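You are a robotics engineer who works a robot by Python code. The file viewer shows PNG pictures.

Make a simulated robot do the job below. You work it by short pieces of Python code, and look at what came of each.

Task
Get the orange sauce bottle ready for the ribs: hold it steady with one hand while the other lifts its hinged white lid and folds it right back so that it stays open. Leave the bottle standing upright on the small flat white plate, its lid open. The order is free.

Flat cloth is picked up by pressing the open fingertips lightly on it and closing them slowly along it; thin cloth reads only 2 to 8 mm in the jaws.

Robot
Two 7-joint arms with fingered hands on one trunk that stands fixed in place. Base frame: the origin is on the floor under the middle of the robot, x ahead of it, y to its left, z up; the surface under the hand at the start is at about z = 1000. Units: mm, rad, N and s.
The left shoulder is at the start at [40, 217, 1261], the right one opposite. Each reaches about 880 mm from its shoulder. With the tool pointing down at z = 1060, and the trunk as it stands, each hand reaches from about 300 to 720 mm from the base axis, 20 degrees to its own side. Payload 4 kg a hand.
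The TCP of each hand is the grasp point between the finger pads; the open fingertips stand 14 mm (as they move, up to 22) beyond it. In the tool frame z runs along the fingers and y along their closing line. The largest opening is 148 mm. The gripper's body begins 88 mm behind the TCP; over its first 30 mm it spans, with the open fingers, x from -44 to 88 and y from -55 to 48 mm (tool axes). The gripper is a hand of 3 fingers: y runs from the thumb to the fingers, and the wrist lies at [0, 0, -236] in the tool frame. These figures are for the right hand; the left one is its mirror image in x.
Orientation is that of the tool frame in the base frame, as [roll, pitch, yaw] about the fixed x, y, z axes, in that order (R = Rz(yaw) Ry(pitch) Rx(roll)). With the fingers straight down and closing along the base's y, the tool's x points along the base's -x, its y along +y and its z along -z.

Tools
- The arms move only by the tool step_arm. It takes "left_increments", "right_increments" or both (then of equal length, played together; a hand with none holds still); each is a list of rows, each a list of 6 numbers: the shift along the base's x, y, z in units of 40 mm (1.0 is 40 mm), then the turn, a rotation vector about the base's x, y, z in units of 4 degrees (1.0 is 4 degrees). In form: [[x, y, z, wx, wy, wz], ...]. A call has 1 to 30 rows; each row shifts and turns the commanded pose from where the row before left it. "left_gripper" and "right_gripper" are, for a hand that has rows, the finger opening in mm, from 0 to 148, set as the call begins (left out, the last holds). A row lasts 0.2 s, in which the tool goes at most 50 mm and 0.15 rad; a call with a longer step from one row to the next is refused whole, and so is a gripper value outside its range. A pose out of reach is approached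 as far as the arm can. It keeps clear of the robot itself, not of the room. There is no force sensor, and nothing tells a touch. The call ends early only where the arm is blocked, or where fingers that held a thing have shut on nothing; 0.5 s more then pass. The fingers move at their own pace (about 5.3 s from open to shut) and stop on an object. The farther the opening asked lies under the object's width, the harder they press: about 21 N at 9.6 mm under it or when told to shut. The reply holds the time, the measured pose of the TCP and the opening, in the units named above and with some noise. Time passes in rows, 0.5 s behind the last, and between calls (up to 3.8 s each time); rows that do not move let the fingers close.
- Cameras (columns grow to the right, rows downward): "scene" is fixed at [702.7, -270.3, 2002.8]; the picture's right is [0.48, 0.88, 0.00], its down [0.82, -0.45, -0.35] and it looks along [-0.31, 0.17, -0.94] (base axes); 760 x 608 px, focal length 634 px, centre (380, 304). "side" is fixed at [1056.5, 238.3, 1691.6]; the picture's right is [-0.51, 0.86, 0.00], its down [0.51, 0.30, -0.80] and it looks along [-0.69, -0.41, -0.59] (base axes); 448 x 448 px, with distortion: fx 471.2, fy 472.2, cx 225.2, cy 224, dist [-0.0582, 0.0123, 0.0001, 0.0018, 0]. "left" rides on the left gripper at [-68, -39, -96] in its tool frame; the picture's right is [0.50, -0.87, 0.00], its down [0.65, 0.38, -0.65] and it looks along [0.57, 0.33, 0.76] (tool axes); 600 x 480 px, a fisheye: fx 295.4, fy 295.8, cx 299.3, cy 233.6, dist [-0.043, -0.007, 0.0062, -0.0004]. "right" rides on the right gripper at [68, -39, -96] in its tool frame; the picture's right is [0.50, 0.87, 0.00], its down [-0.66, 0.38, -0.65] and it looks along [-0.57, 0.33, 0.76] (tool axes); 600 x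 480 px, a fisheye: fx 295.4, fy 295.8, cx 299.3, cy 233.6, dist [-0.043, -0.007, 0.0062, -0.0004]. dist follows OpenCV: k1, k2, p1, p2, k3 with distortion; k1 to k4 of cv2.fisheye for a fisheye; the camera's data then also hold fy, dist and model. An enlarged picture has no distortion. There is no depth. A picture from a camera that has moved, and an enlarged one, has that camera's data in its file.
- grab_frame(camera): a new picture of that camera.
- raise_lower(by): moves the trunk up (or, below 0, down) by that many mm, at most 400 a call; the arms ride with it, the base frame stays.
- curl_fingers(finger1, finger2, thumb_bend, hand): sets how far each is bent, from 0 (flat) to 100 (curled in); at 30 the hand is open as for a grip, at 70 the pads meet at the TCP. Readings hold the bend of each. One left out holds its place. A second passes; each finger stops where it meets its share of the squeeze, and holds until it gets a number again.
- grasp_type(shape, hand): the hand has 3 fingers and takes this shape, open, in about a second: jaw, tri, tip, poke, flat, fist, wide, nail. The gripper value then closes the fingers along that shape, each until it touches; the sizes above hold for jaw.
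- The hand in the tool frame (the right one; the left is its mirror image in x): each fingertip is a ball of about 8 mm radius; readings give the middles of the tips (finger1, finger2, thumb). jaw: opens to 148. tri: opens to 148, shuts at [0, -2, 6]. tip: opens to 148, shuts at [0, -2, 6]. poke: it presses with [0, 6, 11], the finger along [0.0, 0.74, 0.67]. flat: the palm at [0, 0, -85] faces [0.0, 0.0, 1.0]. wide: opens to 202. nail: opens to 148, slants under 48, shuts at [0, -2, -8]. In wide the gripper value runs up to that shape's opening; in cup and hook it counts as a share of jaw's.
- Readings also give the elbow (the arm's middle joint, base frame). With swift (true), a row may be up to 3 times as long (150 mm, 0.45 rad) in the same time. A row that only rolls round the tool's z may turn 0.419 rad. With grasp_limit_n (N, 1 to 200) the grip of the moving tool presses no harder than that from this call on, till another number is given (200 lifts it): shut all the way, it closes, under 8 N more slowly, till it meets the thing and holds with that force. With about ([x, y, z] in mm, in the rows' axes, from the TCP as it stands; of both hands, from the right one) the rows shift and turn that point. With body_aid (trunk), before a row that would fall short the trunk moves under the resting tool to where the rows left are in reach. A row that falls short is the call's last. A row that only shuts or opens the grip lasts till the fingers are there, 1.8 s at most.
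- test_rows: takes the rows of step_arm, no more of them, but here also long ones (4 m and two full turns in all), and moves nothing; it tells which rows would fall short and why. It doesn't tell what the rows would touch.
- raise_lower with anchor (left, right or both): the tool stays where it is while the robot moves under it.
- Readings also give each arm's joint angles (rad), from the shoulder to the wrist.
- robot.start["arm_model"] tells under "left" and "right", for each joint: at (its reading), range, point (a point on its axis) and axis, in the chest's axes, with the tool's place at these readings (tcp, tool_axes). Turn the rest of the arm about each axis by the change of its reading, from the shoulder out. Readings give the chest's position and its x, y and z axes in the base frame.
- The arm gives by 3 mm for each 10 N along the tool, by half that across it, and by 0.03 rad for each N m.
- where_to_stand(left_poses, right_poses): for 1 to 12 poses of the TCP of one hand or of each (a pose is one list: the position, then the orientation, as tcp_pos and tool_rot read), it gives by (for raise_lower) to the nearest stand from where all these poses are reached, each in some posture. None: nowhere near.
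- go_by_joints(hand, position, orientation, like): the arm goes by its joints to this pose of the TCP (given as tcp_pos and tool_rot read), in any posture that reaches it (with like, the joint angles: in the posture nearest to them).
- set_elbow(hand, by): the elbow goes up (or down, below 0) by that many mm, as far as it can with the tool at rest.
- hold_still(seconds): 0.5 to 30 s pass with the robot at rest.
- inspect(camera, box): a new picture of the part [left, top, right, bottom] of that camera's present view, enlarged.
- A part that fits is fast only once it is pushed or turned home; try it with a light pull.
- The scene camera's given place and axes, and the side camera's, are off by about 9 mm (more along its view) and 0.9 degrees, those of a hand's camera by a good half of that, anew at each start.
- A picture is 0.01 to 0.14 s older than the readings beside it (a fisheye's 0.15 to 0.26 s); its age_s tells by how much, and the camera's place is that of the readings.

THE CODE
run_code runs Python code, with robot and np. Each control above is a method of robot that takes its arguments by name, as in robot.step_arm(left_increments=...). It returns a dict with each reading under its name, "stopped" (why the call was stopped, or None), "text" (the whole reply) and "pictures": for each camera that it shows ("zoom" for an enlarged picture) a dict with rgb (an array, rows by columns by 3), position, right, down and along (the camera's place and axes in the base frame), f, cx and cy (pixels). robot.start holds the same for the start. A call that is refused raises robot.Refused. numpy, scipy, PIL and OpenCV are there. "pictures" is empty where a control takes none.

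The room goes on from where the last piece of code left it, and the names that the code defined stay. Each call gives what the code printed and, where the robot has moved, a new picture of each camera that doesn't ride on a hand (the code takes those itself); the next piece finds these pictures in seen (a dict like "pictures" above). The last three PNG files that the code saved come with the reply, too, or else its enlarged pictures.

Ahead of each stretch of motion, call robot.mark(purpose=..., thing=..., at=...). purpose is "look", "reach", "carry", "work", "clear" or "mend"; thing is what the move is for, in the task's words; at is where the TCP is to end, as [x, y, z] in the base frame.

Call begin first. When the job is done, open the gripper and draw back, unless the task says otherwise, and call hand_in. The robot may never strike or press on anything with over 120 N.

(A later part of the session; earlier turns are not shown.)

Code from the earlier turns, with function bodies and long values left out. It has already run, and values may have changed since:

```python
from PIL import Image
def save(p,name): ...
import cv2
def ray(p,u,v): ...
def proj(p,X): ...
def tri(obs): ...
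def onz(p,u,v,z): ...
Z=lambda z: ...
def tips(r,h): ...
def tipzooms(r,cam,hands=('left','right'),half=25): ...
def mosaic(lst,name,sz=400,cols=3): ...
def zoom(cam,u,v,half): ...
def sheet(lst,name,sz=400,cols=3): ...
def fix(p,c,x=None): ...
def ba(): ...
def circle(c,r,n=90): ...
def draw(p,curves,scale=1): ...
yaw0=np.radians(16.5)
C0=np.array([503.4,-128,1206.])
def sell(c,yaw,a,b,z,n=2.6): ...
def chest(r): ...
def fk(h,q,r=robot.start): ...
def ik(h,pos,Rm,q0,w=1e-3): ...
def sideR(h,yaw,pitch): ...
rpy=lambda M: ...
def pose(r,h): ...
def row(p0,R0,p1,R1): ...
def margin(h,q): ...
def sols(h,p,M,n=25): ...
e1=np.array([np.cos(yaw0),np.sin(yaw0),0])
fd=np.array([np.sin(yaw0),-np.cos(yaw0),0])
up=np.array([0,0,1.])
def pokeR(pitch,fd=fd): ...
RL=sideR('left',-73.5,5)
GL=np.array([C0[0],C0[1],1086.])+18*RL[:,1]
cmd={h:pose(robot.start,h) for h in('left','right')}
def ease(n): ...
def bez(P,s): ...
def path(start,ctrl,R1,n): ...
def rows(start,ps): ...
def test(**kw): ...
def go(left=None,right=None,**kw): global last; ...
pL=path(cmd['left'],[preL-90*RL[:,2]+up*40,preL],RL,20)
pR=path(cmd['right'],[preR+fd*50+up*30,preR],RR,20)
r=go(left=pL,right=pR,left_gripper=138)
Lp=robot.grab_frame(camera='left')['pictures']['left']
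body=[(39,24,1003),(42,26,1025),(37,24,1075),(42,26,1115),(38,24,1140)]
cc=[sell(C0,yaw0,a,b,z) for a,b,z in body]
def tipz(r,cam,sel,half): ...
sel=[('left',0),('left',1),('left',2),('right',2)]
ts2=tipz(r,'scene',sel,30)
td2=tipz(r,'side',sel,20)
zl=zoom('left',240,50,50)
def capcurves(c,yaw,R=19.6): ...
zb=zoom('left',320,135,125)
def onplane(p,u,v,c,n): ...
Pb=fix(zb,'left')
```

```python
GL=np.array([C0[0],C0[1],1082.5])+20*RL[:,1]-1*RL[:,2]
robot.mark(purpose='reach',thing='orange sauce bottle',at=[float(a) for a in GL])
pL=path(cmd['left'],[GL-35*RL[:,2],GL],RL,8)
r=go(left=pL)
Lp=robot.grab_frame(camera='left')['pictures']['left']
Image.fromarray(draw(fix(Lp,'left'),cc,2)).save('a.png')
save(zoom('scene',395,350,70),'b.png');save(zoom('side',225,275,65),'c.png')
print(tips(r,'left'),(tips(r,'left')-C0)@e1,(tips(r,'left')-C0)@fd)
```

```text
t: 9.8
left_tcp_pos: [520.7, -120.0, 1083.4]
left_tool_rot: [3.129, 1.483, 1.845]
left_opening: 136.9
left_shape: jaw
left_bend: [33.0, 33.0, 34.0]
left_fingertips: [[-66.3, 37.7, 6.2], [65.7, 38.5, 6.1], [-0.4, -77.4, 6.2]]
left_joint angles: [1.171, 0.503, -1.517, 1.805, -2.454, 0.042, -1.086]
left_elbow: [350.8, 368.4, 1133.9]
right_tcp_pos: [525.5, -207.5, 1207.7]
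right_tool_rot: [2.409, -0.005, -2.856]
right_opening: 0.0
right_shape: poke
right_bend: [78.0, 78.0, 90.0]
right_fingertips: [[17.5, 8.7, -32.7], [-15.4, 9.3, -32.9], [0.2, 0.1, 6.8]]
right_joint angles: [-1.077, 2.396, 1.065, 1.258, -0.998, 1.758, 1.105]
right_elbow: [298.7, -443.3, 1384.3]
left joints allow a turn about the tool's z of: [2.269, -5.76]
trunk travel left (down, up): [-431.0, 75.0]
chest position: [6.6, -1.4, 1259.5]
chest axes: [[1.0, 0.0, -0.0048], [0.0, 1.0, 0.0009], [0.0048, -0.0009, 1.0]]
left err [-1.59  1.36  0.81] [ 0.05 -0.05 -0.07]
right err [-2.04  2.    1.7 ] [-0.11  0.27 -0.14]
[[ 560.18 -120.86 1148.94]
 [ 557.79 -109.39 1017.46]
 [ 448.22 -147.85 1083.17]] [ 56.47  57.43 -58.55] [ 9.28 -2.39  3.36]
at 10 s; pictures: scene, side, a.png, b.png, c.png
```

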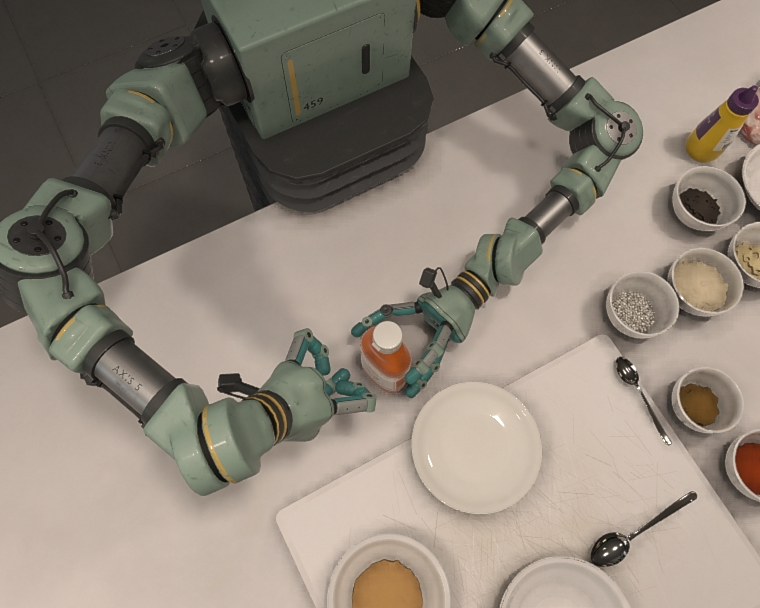

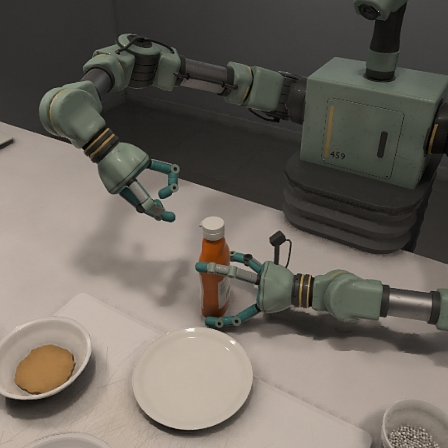

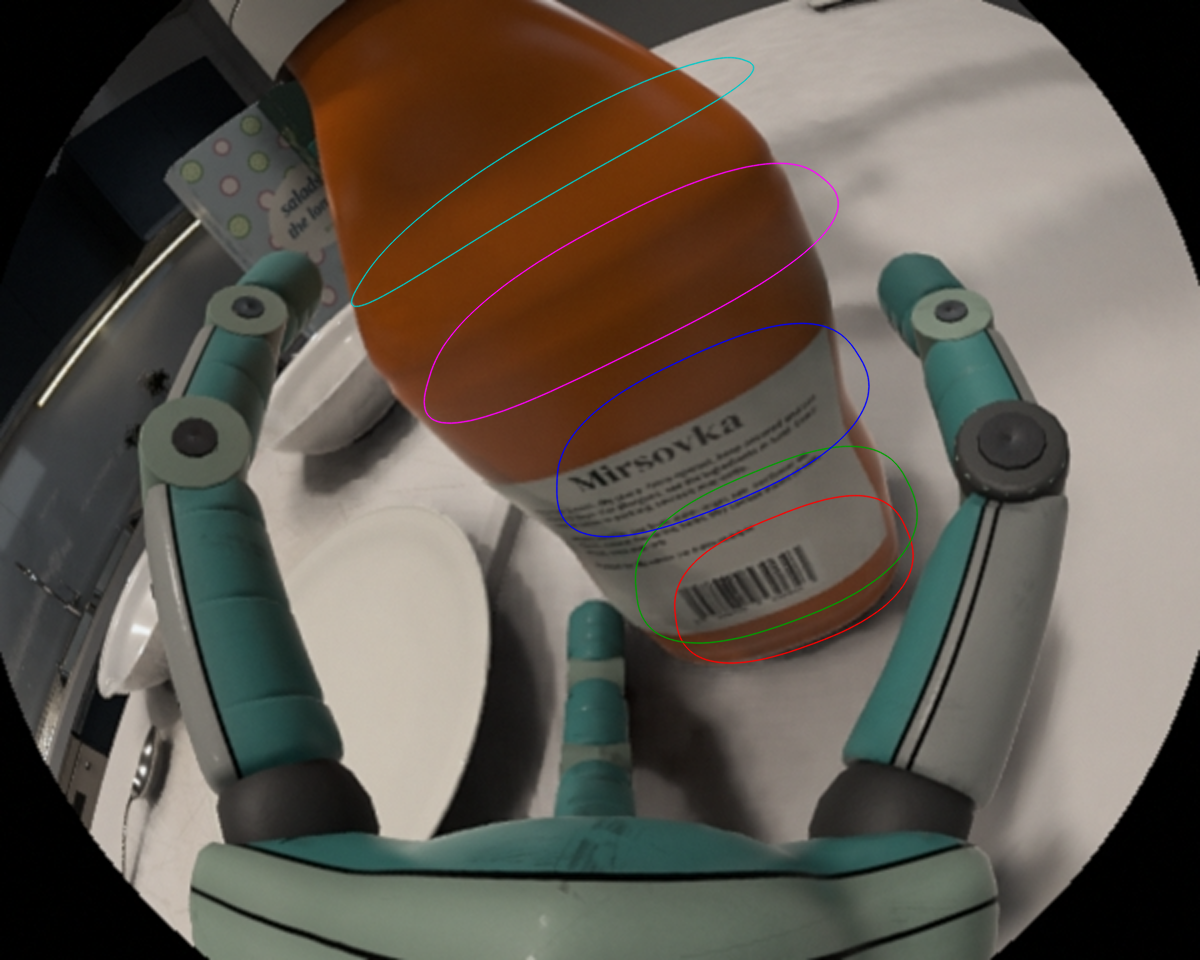

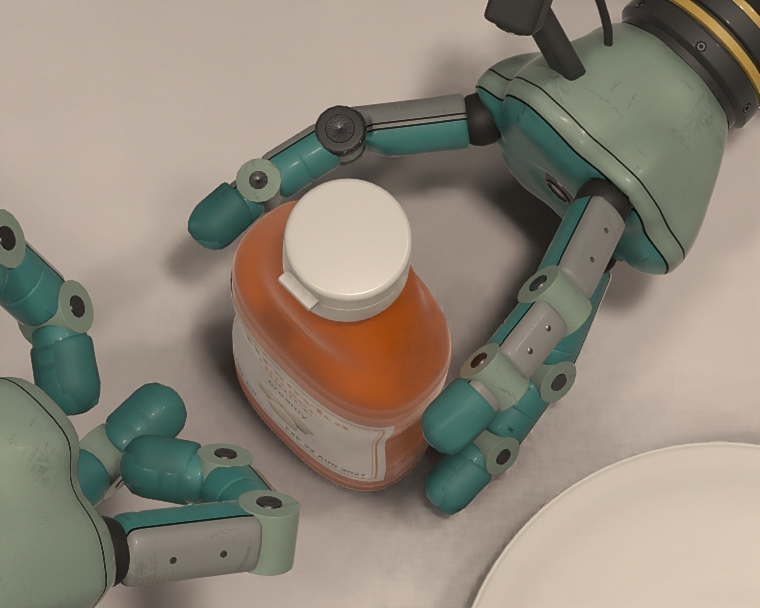

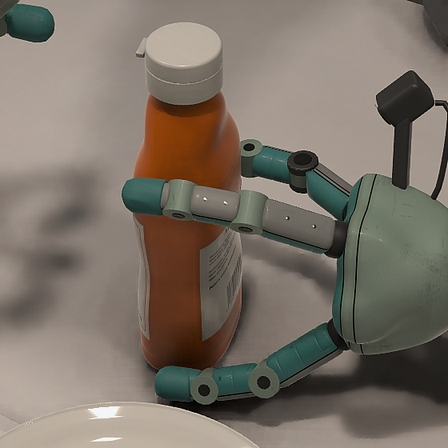

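```python
GL2=GL+2*RL[:,2]-up*1
robot.mark(purpose='reach',thing='orange sauce bottle',at=[float(a) for a in GL2])
r=go(left=[(GL2,RL)]*12,left_gripper=85)
def look(c=None,yaw=None,extra=[]):
    c=C0 if c is None else c;yaw=yaw0 if yaw is None else yaw
    o=[]
    for cam,half,nm,sc in(('scene',45,'a.png',1.3),('side',35,'b.png',2)):
        u,v=proj(fix(robot.start['pictures'][cam],cam),c-up*8)[0]
        z=fix(zoom(cam,u,v,half),cam);o.append(z)
        im=draw(z,capcurves(c,yaw)+extra,sc)
        t=tips(last,'right')[2];u,v=proj(z,t)[0]*sc
        cv2.circle(im,(int(u),int(v)),int(sc*8*z['f']/((t-z['position'])@z['along'])),(255,255,0),1)
        Image.fromarray(im).save(nm)
    return o
zs=look(extra=[sell(C0,yaw0,39,24,1003)])
save(zoom('side',225,275,65),'c.png')
print(tips(r,'left'),(tips(r,'left')-C0)@e1,(tips(r,'left')-C0)@fd)
```

```text
t: 12.9
left_tcp_pos: [520.5, -119.7, 1080.4]
left_tool_rot: [3.113, 1.482, 1.825]
left_opening: 86.3
left_shape: jaw
left_bend: [49.0, 50.0, 43.0]
left_fingertips: [[-37.4, 28.0, 5.9], [37.6, 27.5, 6.7], [-0.2, -61.0, 6.3]]
left_joint angles: [1.169, 0.499, -1.517, 1.801, -2.456, 0.044, -1.087]
left_elbow: [349.8, 367.6, 1133.2]
right_tcp_pos: [525.5, -207.6, 1207.7]
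right_tool_rot: [2.409, -0.005, -2.856]
right_opening: 0.0
right_shape: poke
right_bend: [78.0, 78.0, 90.0]
right_fingertips: [[17.5, 8.7, -32.7], [-15.4, 9.3, -32.9], [0.2, 0.1, 6.8]]
right_joint angles: [-1.077, 2.396, 1.065, 1.258, -0.998, 1.758, 1.105]
right_elbow: [298.7, -443.3, 1384.3]
left joints allow a turn about the tool's z of: [2.269, -5.76]
trunk travel left (down, up): [-431.0, 75.0]
chest position: [6.5, -1.5, 1259.5]
chest axes: [[1.0, 0.0, -0.0048], [0.0, 1.0, 0.001], [0.0048, -0.001, 1.0]]
left err [-2.36  3.57 -1.01] [ 0.12 -0.12 -0.3 ]
right err [-2.04  1.9   1.7 ] [-0.11  0.27 -0.14]
[[ 549.86 -120.74 1117.2 ]
 [ 547.93 -115.21 1042.42]
 [ 463.68 -142.76 1079.89]] [ 46.61  46.33 -42.28] [6.24 0.39 2.87]
at 13 s; pictures: scene, side, a.png, b.png, c.png
```

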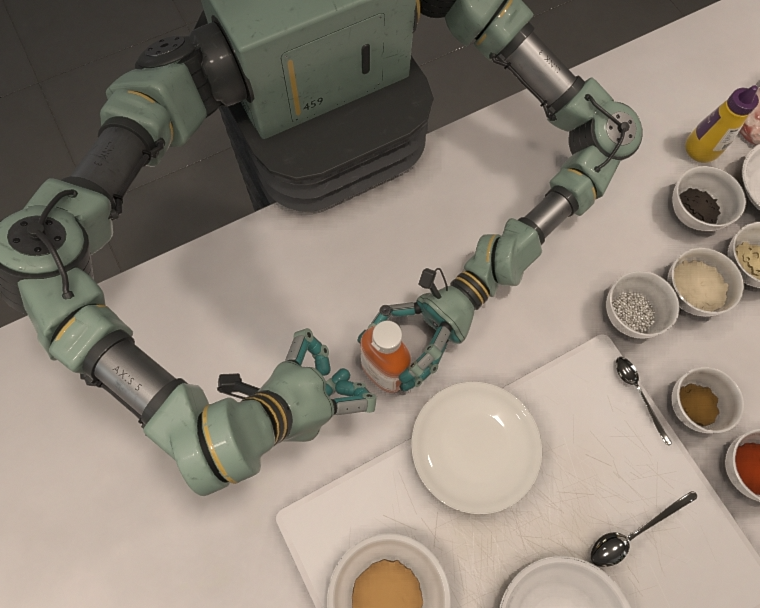

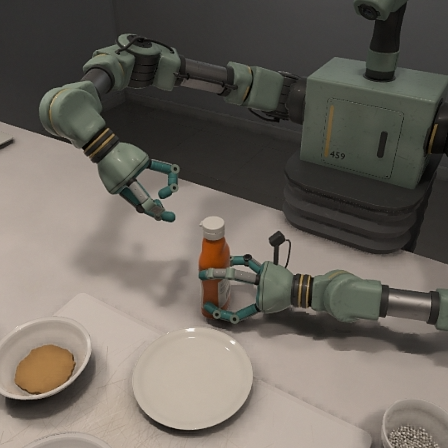

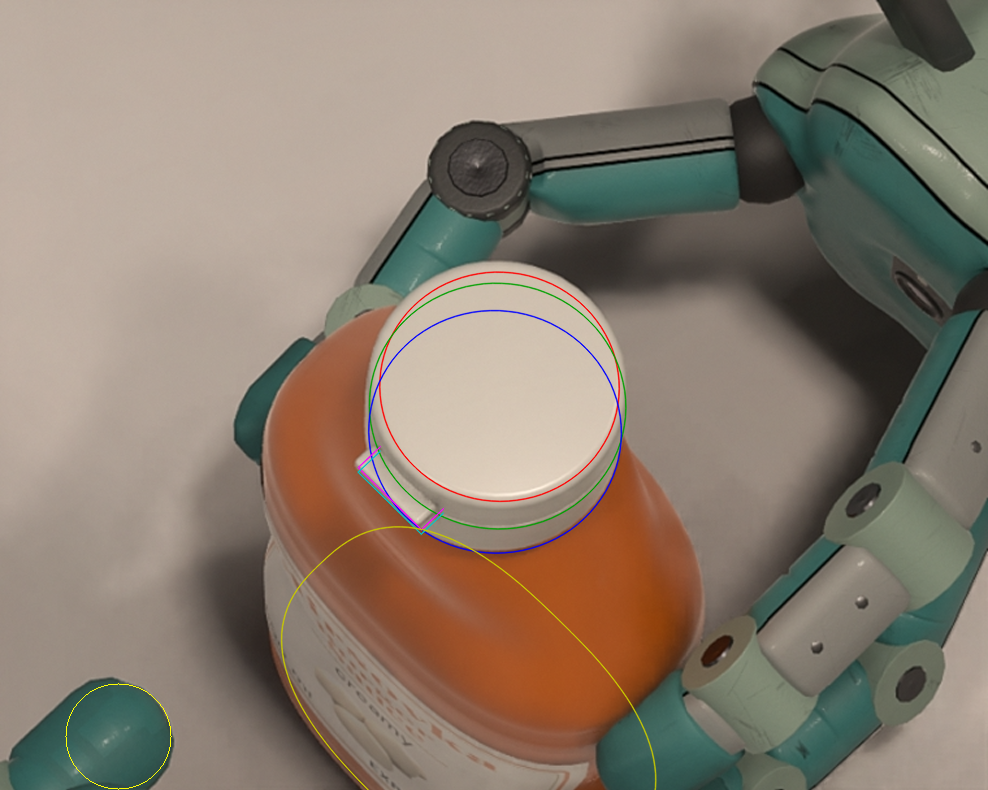

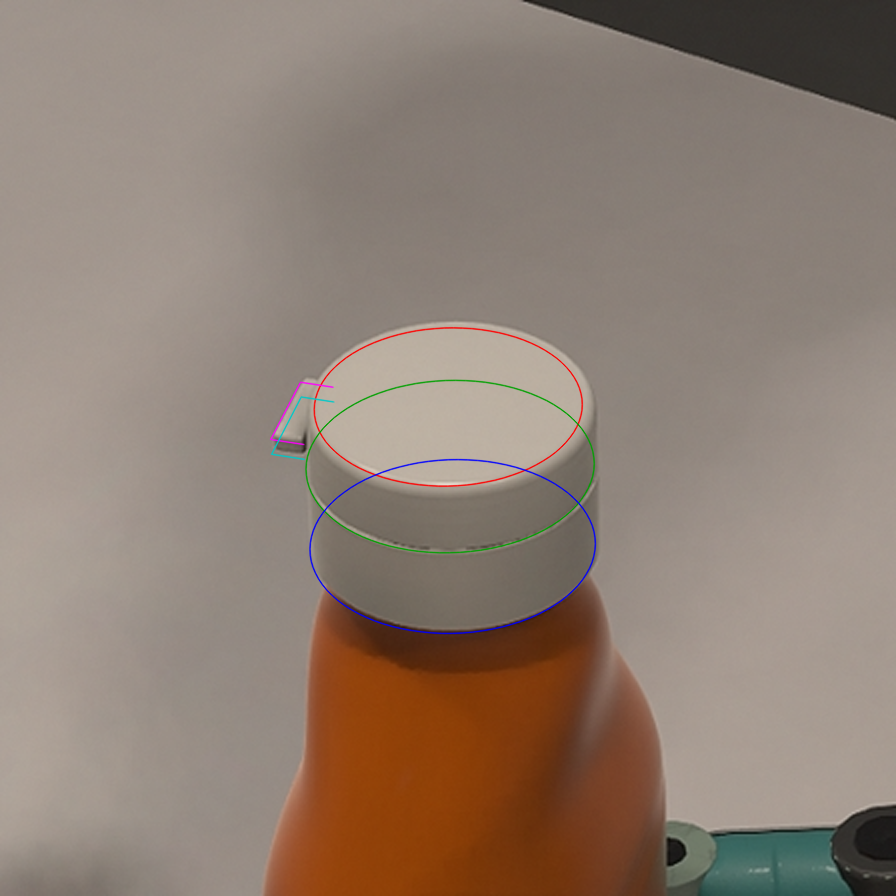

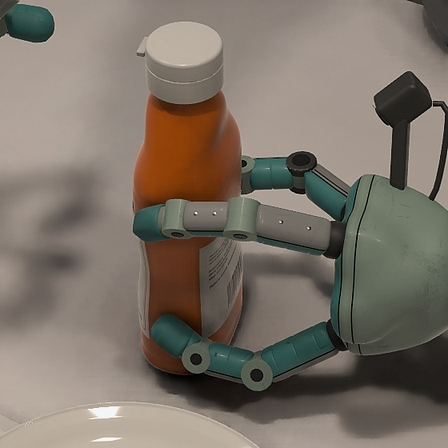

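```python
C1=tri([(zs[0],496/1.3,381/1.3),(zs[1],451/2,404/2)]);print(C1)
C1=np.array([502.6,-127.9,1206.])
TIP=np.array([0.2,0.1,6.8])
Hh=C1-fd*19.6-up*10
offR=pose(last,'right')[0]-cmd['right'][0]
def sh(s,h,pitch=48,lat=0):
    M=pokeR(pitch);return (Hh+fd*s+up*h+e1*lat-M@TIP-offR,M)
def where():
    t=tips(last,'right')[2]-Hh;print('tip s,h,lat',np.array([t@fd,t[2],t@e1]))
tg=sh(50.5,-10)
pR=path(cmd['right'],[tg[0]+fd*20,tg[0]],tg[1],8)
arc=[sh(47,-5),sh(46,5),sh(41,17),sh(27,27,55),sh(6,29,65),sh(-15,24,75),sh(-27,11,82)]
print(test(right=pR+arc))
robot.mark(purpose='reach',thing='hinged white lid of the orange sauce bottle',at=[float(a) for a in tg[0]])
r=go(left=[cmd['left']]*8,right=pR,left_gripper=74)
where();zs=look(C1);save(zoom('side',225,275,65),'c.png')
```

```text
(array([ 502.51, -128.04, 1205.62]), [array([ 0.04, -0.04, -0.02]), array([-0.04,  0.04,  0.02])])
right hand would fall short: row 14, 15 (row 14: joint 1, 2 at its end (1 is at the shoulder); short by 14.0 mm and 0.105 rad; another posture of the arm reaches the last pose; with body_aid the robot looks for a place from which the rows are in reach)
right fingertips at the last pose, as now bent (base frame): [[473.0, -85.0, 1248.0], [505.0, -75.0, 1247.0], [491.0, -84.0, 1208.0]]
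t: 15.0
left_tcp_pos: [520.5, -119.8, 1080.4]
left_tool_rot: [3.119, 1.479, 1.832]
left_opening: 79.1
left_shape: jaw
left_bend: [54.0, 55.0, 44.0]
left_fingertips: [[-28.9, 27.0, 4.8], [27.2, 26.3, 4.1], [-0.3, -59.9, 4.9]]
left_joint angles: [1.171, 0.499, -1.517, 1.803, -2.454, 0.045, -1.087]
left_elbow: [349.8, 367.6, 1133.2]
right_tcp_pos: [514.2, -163.4, 1190.0]
right_tool_rot: [2.409, -0.005, -2.856]
right_opening: 0.0
right_shape: poke
right_bend: [78.0, 78.0, 90.0]
right_fingertips: [[17.5, 8.7, -32.7], [-15.4, 9.3, -32.9], [0.2, 0.1, 6.8]]
right_joint angles: [-1.054, 2.428, 1.014, 1.403, -0.881, 1.548, 1.239]
right_elbow: [303.5, -438.0, 1389.7]
left joints allow a turn about the tool's z of: [2.269, -5.76]
right joints allow a turn about the tool's z of: [1.92, -4.189]
trunk travel left (down, up): [-431.0, 75.0]
chest position: [6.4, -1.2, 1258.8]
chest axes: [[1.0, 0.0, -0.0048], [0.0, 1.0, 0.0008], [0.0048, -0.0008, 1.0]]
left err [-2.36  3.47 -1.01] [ 0.28 -0.04 -0.24]
right err [-0.72  0.4   0.71] [-0.11  0.27 -0.14]
tip s,h,lat [ 52.31 -10.99   0.83]
at 15 s; pictures: scene, side, a.png, b.png, c.png
```

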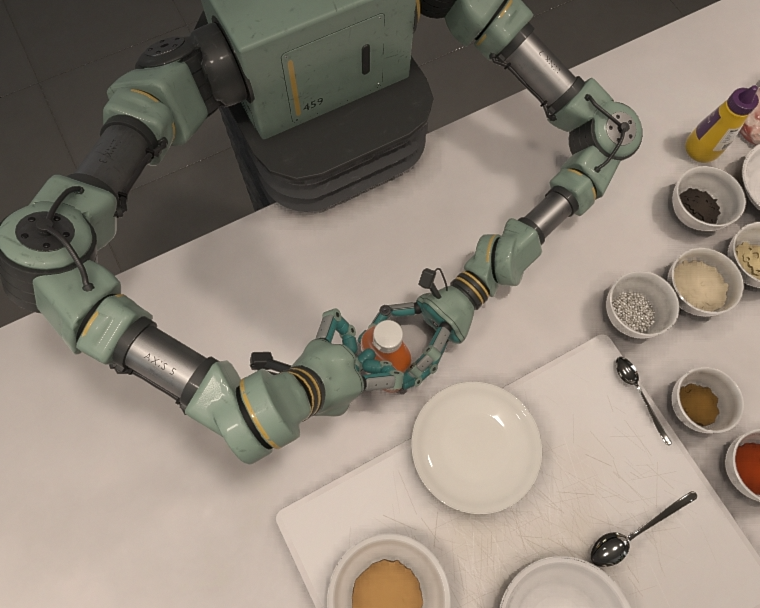

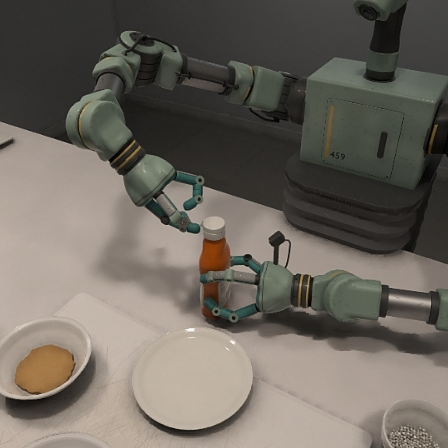

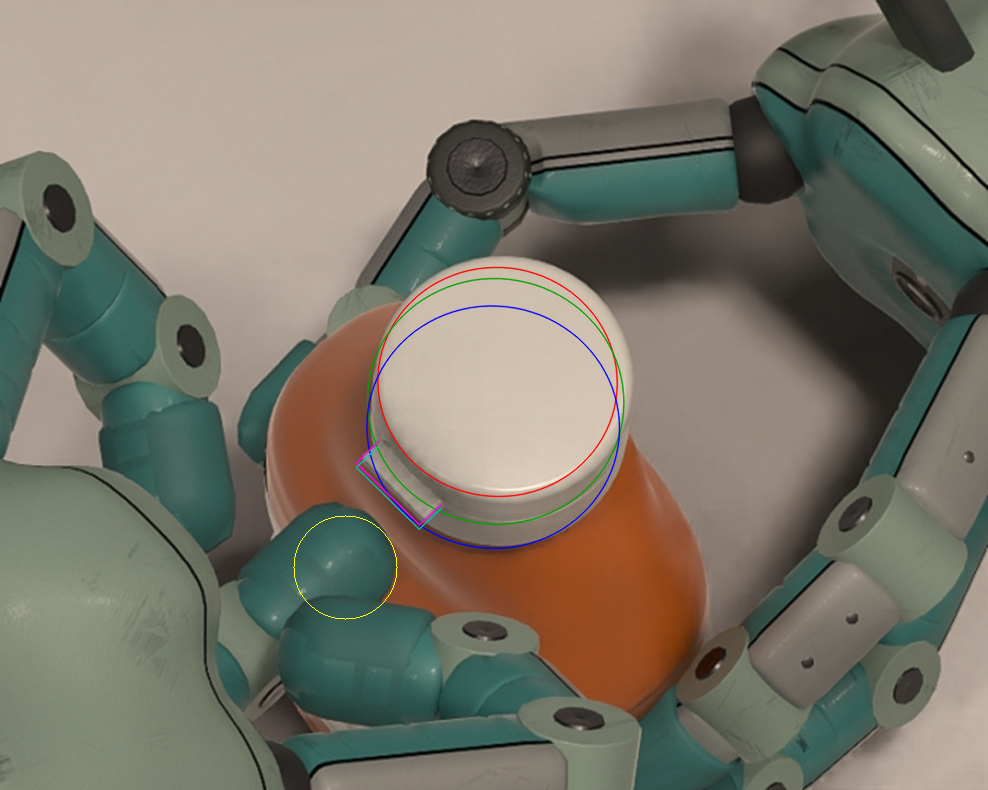

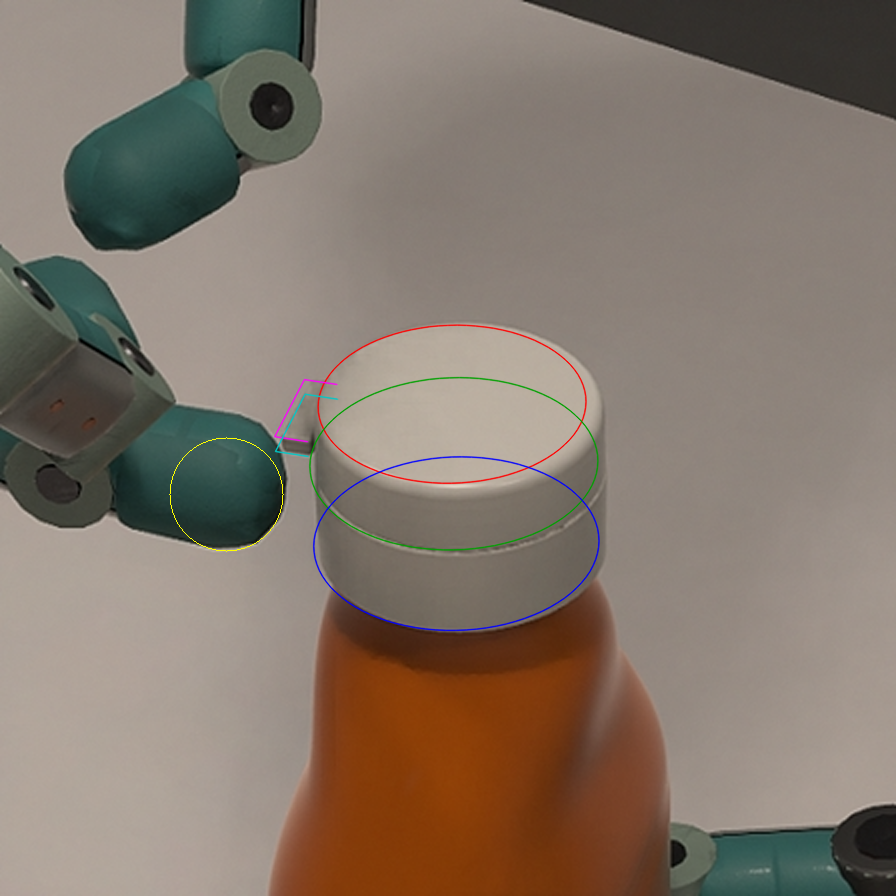

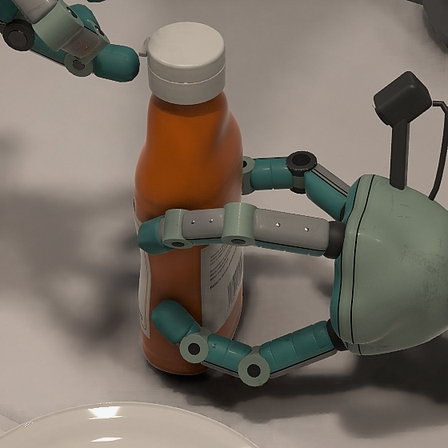

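```python
C1=tri([(zs[0],504/1.3,377/1.3),(zs[1],459/2,406/2)]);print(C1)
C1=np.r_[C1[0][:2],1205.8];Hh=C1-fd*19.6-up*10
offR=pose(last,'right')[0]-cmd['right'][0];where()
pR=[sh(s,h) for s,h in[(50.5,-10.3),(48.2,-9),(46.8,-7),(46.4,-5),(46.2,-3),(46,-1),(45.8,1),(45.6,3)]]
GL3=GL2-up*2
pL=[(GL2-up*min(2,0.7*(k+1)),RL) for k in range(8)]
robot.mark(purpose='work',thing='hinged white lid of the orange sauce bottle',at=[float(a) for a in pR[-1][0]])
r=go(left=pL,right=pR)
where();zs=look(C1);save(zoom('side',225,275,65),'c.png')
```

```text
(array([ 502.58, -126.71, 1205.82]), [array([ 0.04, -0.04, -0.02]), array([-0.04,  0.04,  0.02])])
tip s,h,lat [ 53.46 -10.79   0.51]
t: 17.1
left_tcp_pos: [519.5, -119.4, 1081.2]
left_tool_rot: [3.129, 1.487, 1.841]
left_opening: 79.1
left_shape: jaw
left_bend: [54.0, 55.0, 44.0]
left_fingertips: [[-28.8, 27.4, 4.6], [27.2, 26.3, 4.1], [-0.3, -59.9, 4.9]]
left_joint angles: [1.171, 0.501, -1.522, 1.798, -2.449, 0.028, -1.084]
left_elbow: [347.7, 364.2, 1131.8]
right_tcp_pos: [510.2, -154.4, 1204.9]
right_tool_rot: [2.412, -0.006, -2.858]
right_opening: 0.0
right_shape: poke
right_bend: [78.0, 78.0, 90.0]
right_fingertips: [[17.5, 8.7, -32.7], [-15.4, 9.3, -32.9], [0.2, 0.1, 6.8]]
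right_joint angles: [-1.028, 2.442, 1.016, 1.41, -0.869, 1.552, 1.262]
right_elbow: [303.7, -432.5, 1401.5]
left joints allow a turn about the tool's z of: [2.269, -5.76]
right joints allow a turn about the tool's z of: [1.92, -4.189]
trunk travel left (down, up): [-431.0, 75.0]
chest position: [5.5, -0.1, 1260.1]
chest axes: [[1.0, 0.0001, -0.0042], [-0.0001, 1.0, 0.0004], [0.0042, -0.0004, 1.0]]
left err [-3.36  3.87  1.79] [-0.17 -0.11 -0.3 ]
right err [-1.99  2.02  1.83] [-0.29  0.27 -0.25]
tip s,h,lat [43.71  4.1  -0.77]
at 17 s; pictures: scene, side, a.png, b.png, c.png
```

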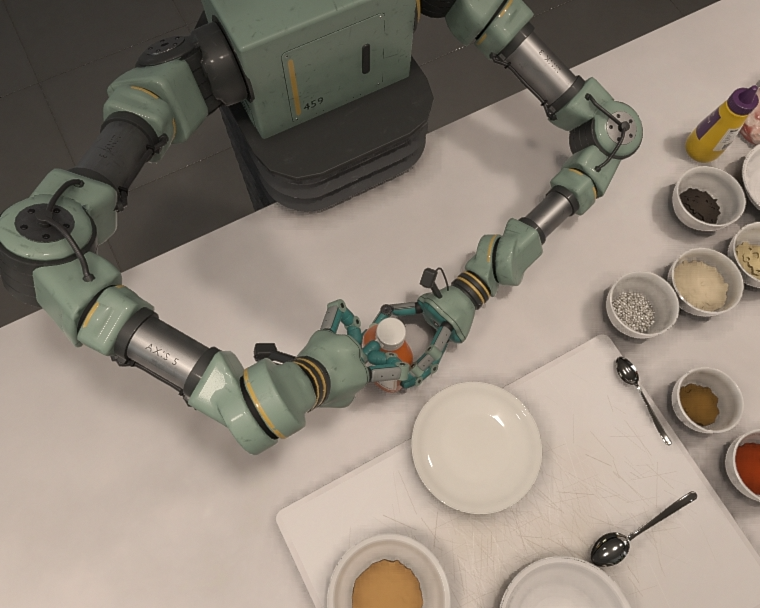

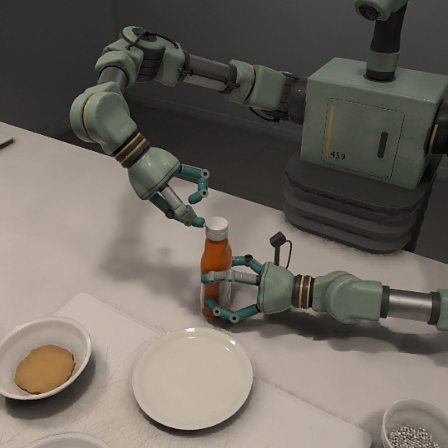

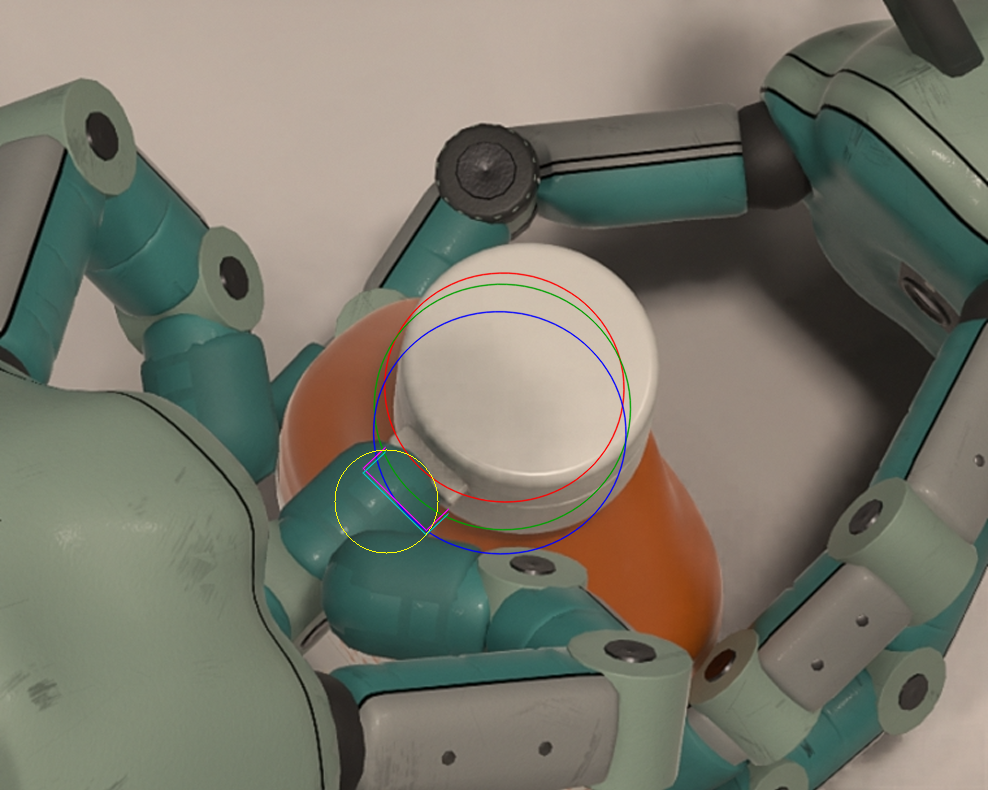

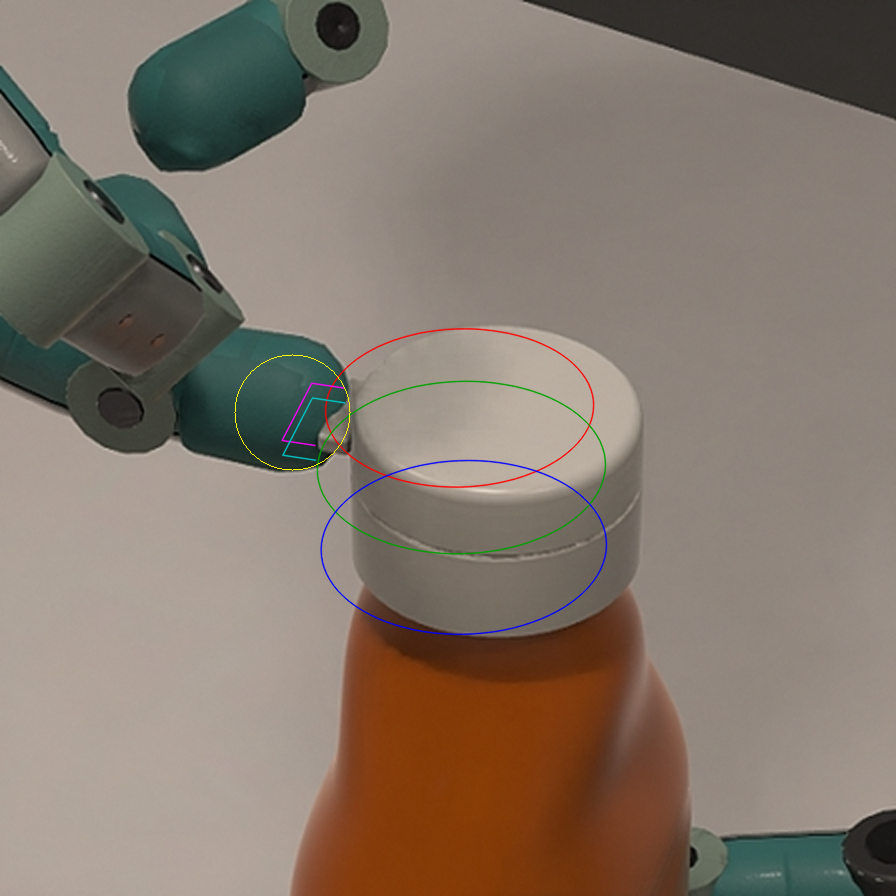

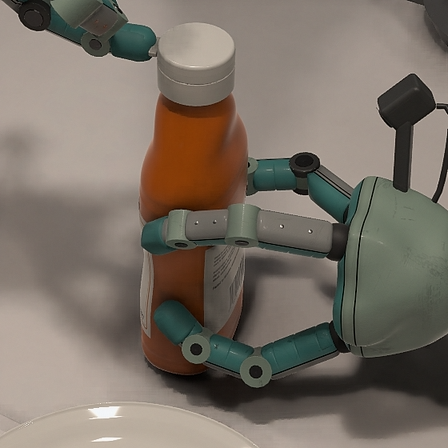

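```python
offR=pose(last,'right')[0]-cmd['right'][0]
pR=[sh(s,h) for s,h in[(44.8,2),(45.8,-1.5),(46,-5),(45.3,-7.5),(44.3,-8.5),(43.5,-8.5)]]
GL4=GL3+fd*3-up*0.5
pL=[(GL3+(GL4-GL3)*k,RL) for k in(0,0,0.1,0.4,0.8,1)]
robot.mark(purpose='mend',thing='hinged white lid of the orange sauce bottle',at=[float(a) for a in pR[-1][0]])
r=go(left=pL,right=pR)
where();zs=look(C1);save(zoom('side',225,275,65),'c.png')
```

```text
t: 18.8
left_tcp_pos: [521.1, -121.5, 1080.4]
left_tool_rot: [3.138, 1.486, 1.85]
left_opening: 79.1
left_shape: jaw
left_bend: [54.0, 55.0, 44.0]
left_fingertips: [[-28.8, 27.4, 4.6], [27.2, 26.3, 4.1], [-0.3, -59.9, 4.9]]
left_joint angles: [1.175, 0.494, -1.525, 1.791, -2.447, 0.028, -1.084]
left_elbow: [351.2, 364.3, 1132.1]
right_tcp_pos: [512.4, -156.3, 1192.4]
right_tool_rot: [2.406, -0.002, -2.857]
right_opening: 0.0
right_shape: poke
right_bend: [78.0, 78.0, 90.0]
right_fingertips: [[17.5, 8.7, -32.7], [-15.4, 9.3, -32.9], [0.2, 0.1, 6.8]]
right_joint angles: [-1.047, 2.436, 1.009, 1.415, -0.864, 1.525, 1.255]
right_elbow: [302.5, -436.4, 1393.9]
left joints allow a turn about the tool's z of: [2.269, -5.76]
right joints allow a turn about the tool's z of: [1.92, -4.189]
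trunk travel left (down, up): [-431.0, 75.0]
chest position: [5.3, 0.1, 1260.1]
chest axes: [[1.0, 0.0001, -0.004], [-0.0001, 1.0, 0.0001], [0.004, -0.0001, 1.0]]
left err [-2.61  4.65  1.49] [-0.13 -0.06 -0.3 ]
right err [-0.46 -0.28  1.94] [ 0.11  0.15 -0.19]
tip s,h,lat [46.12 -8.37  0.82]
at 19 s; pictures: scene, side, a.png, b.png, c.png
```

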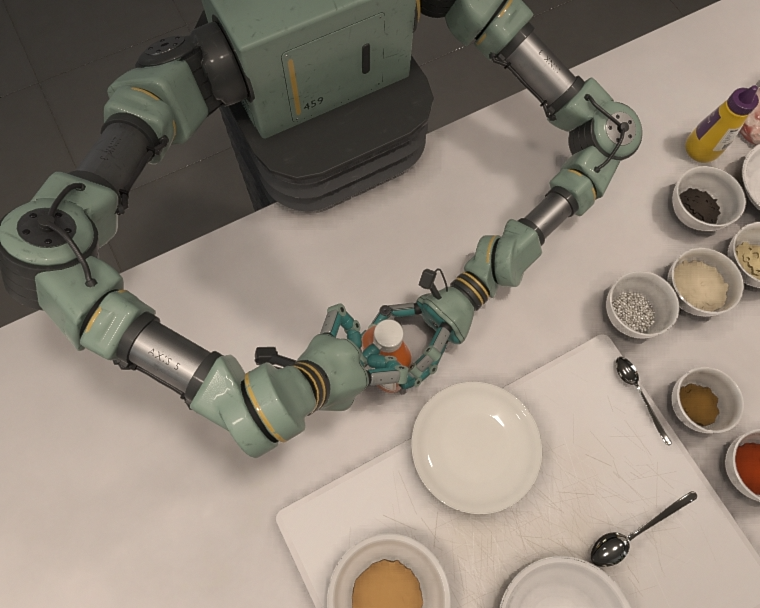

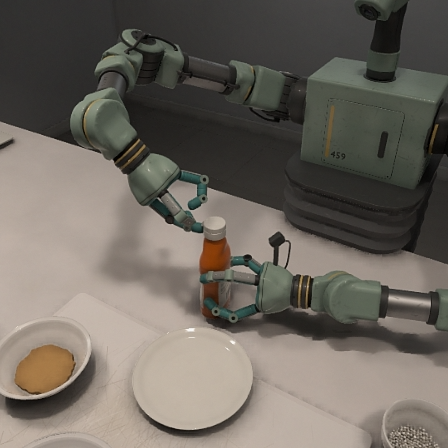

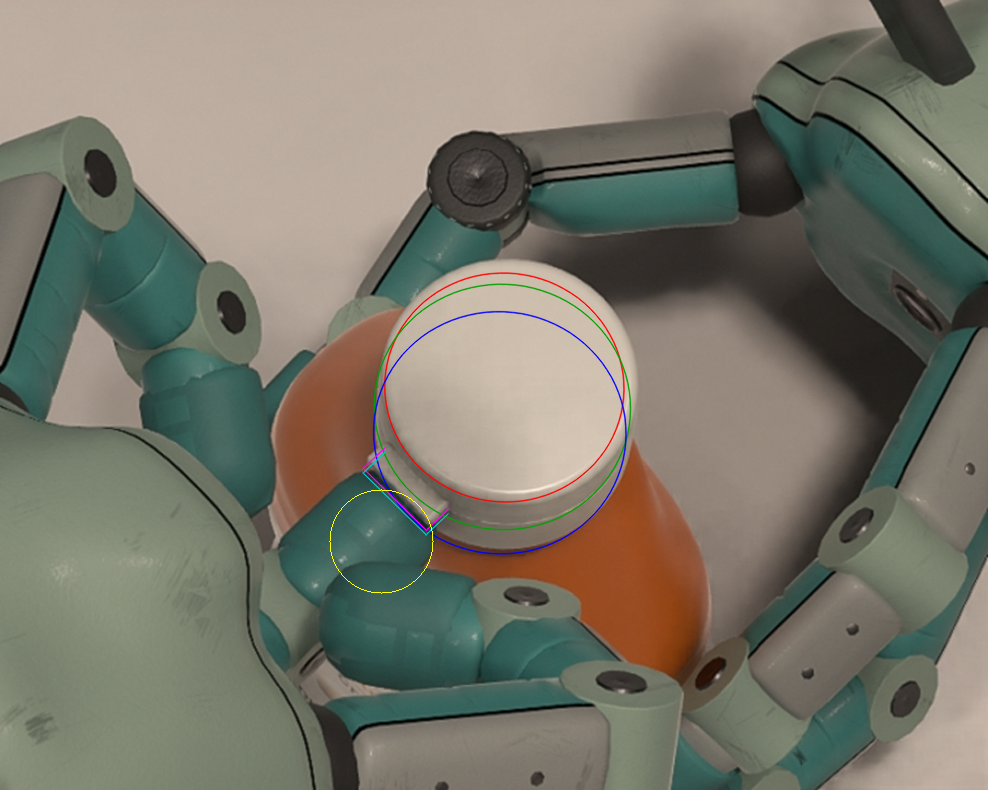

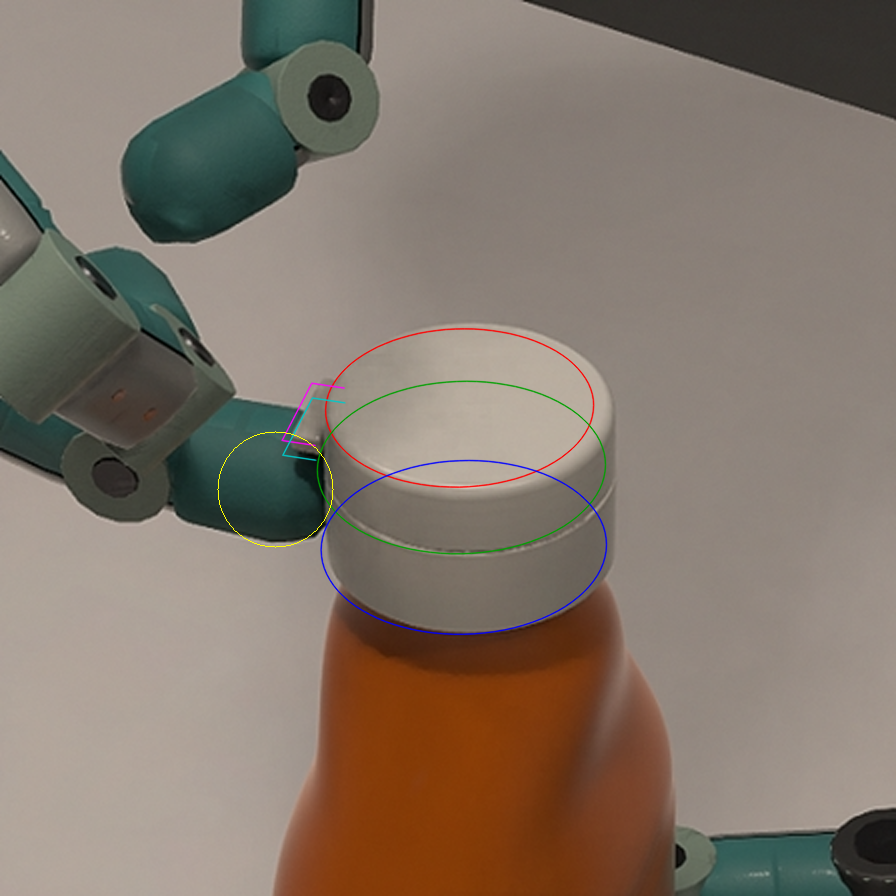

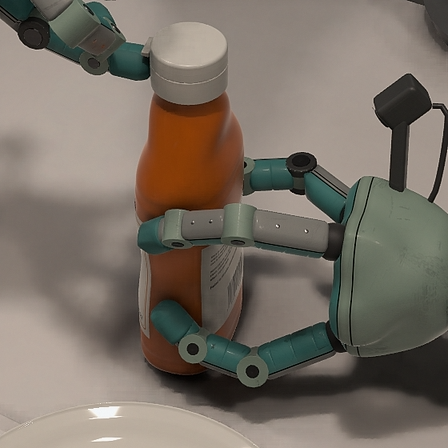

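```python
pR=[sh(s,h) for s,h in[(42,-8),(40.7,-6.8),(40,-5),(39.4,-3),(39,-1),(38.7,1),(38.4,3)]]
GL5=GL4+fd*1.5-up*0.5
pL=[(GL4+(GL5-GL4)*k,RL) for k in(0.3,0.6,0.9,1,1,1,1)]
robot.mark(purpose='work',thing='hinged white lid of the orange sauce bottle',at=[float(a) for a in pR[-1][0]])
r=go(left=pL,right=pR)
where();zs=look(C1);save(zoom('side',225,275,65),'c.png')
```

```text
t: 20.8
left_tcp_pos: [522.3, -123.6, 1082.9]
left_tool_rot: [-3.125, 1.49, 1.867]
left_opening: 79.1
left_shape: jaw
left_bend: [54.0, 55.0, 45.0]
left_fingertips: [[-29.3, 26.5, 3.7], [25.3, 26.3, 4.7], [-0.3, -59.9, 4.9]]
left_joint angles: [1.173, 0.489, -1.524, 1.785, -2.443, 0.021, -1.082]
left_elbow: [351.2, 361.7, 1129.5]
right_tcp_pos: [511.8, -150.6, 1202.1]
right_tool_rot: [2.412, -0.004, -2.86]
right_opening: 0.0
right_shape: poke
right_bend: [78.0, 78.0, 89.0]
right_fingertips: [[17.5, 8.7, -32.7], [-15.4, 9.3, -32.9], [-0.4, -1.8, 7.5]]
right_joint angles: [-1.028, 2.449, 1.007, 1.419, -0.857, 1.531, 1.269]
right_elbow: [302.7, -428.5, 1397.2]
left joints allow a turn about the tool's z of: [2.269, -5.76]
right joints allow a turn about the tool's z of: [1.92, -4.363]
trunk travel left (down, up): [-431.0, 75.0]
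chest position: [5.7, 0.3, 1260.1]
chest axes: [[1.0, 0.0, -0.0044], [0.0, 1.0, 0.0], [0.0044, 0.0, 1.0]]
left err [-1.84  3.99  4.49] [-0.38 -0.03 -0.48]
right err [0.39 0.53 0.14] [-0.25  0.16 -0.37]
tip s,h,lat [41.47 -0.49  2.45]
at 21 s; pictures: scene, side, a.png, b.png, c.png
```

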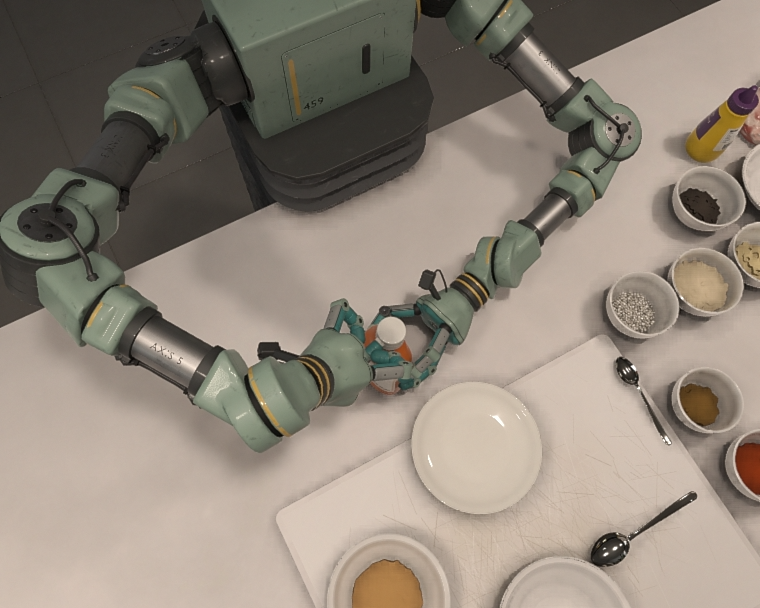

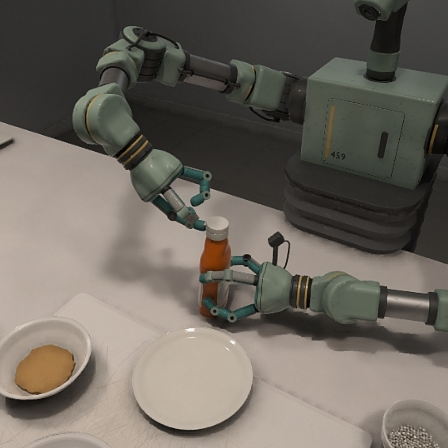

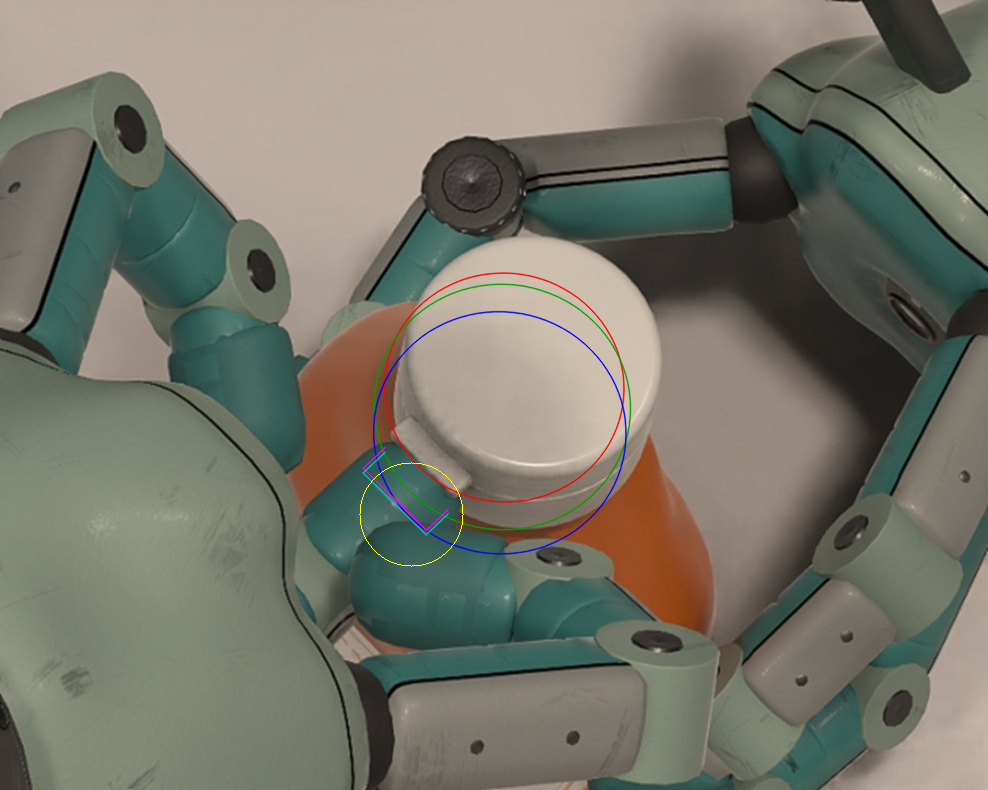

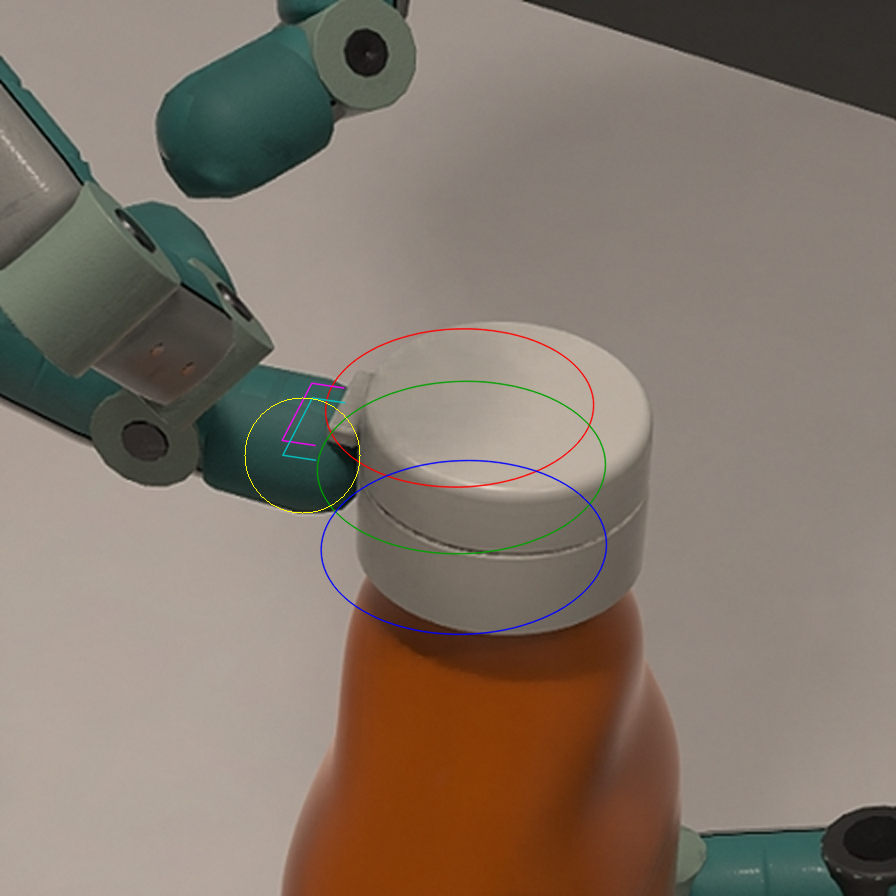

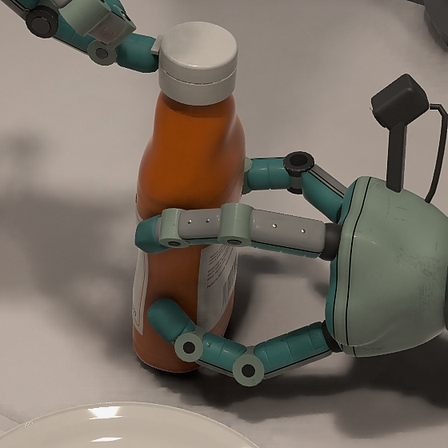

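```python
za=fix(zoom('side',213,228,20),'side');Image.fromarray(draw(za,[],2)).save('a.png')
zb2=fix(zoom('side',215,295,32),'side');Image.fromarray(draw(zb2,[sell(C0,yaw0,39,24,1003)],2)).save('b.png')
Lp=robot.grab_frame(camera='left')['pictures']['left'];Rp=robot.grab_frame(camera='right')['pictures']['right']
Image.fromarray(np.hstack([draw(fix(Lp,'left'),cc,1.4),draw(Rp,[],1.4)])).save('c.png')
```

```text
at 21 s; pictures: a.png, b.png, c.png
```

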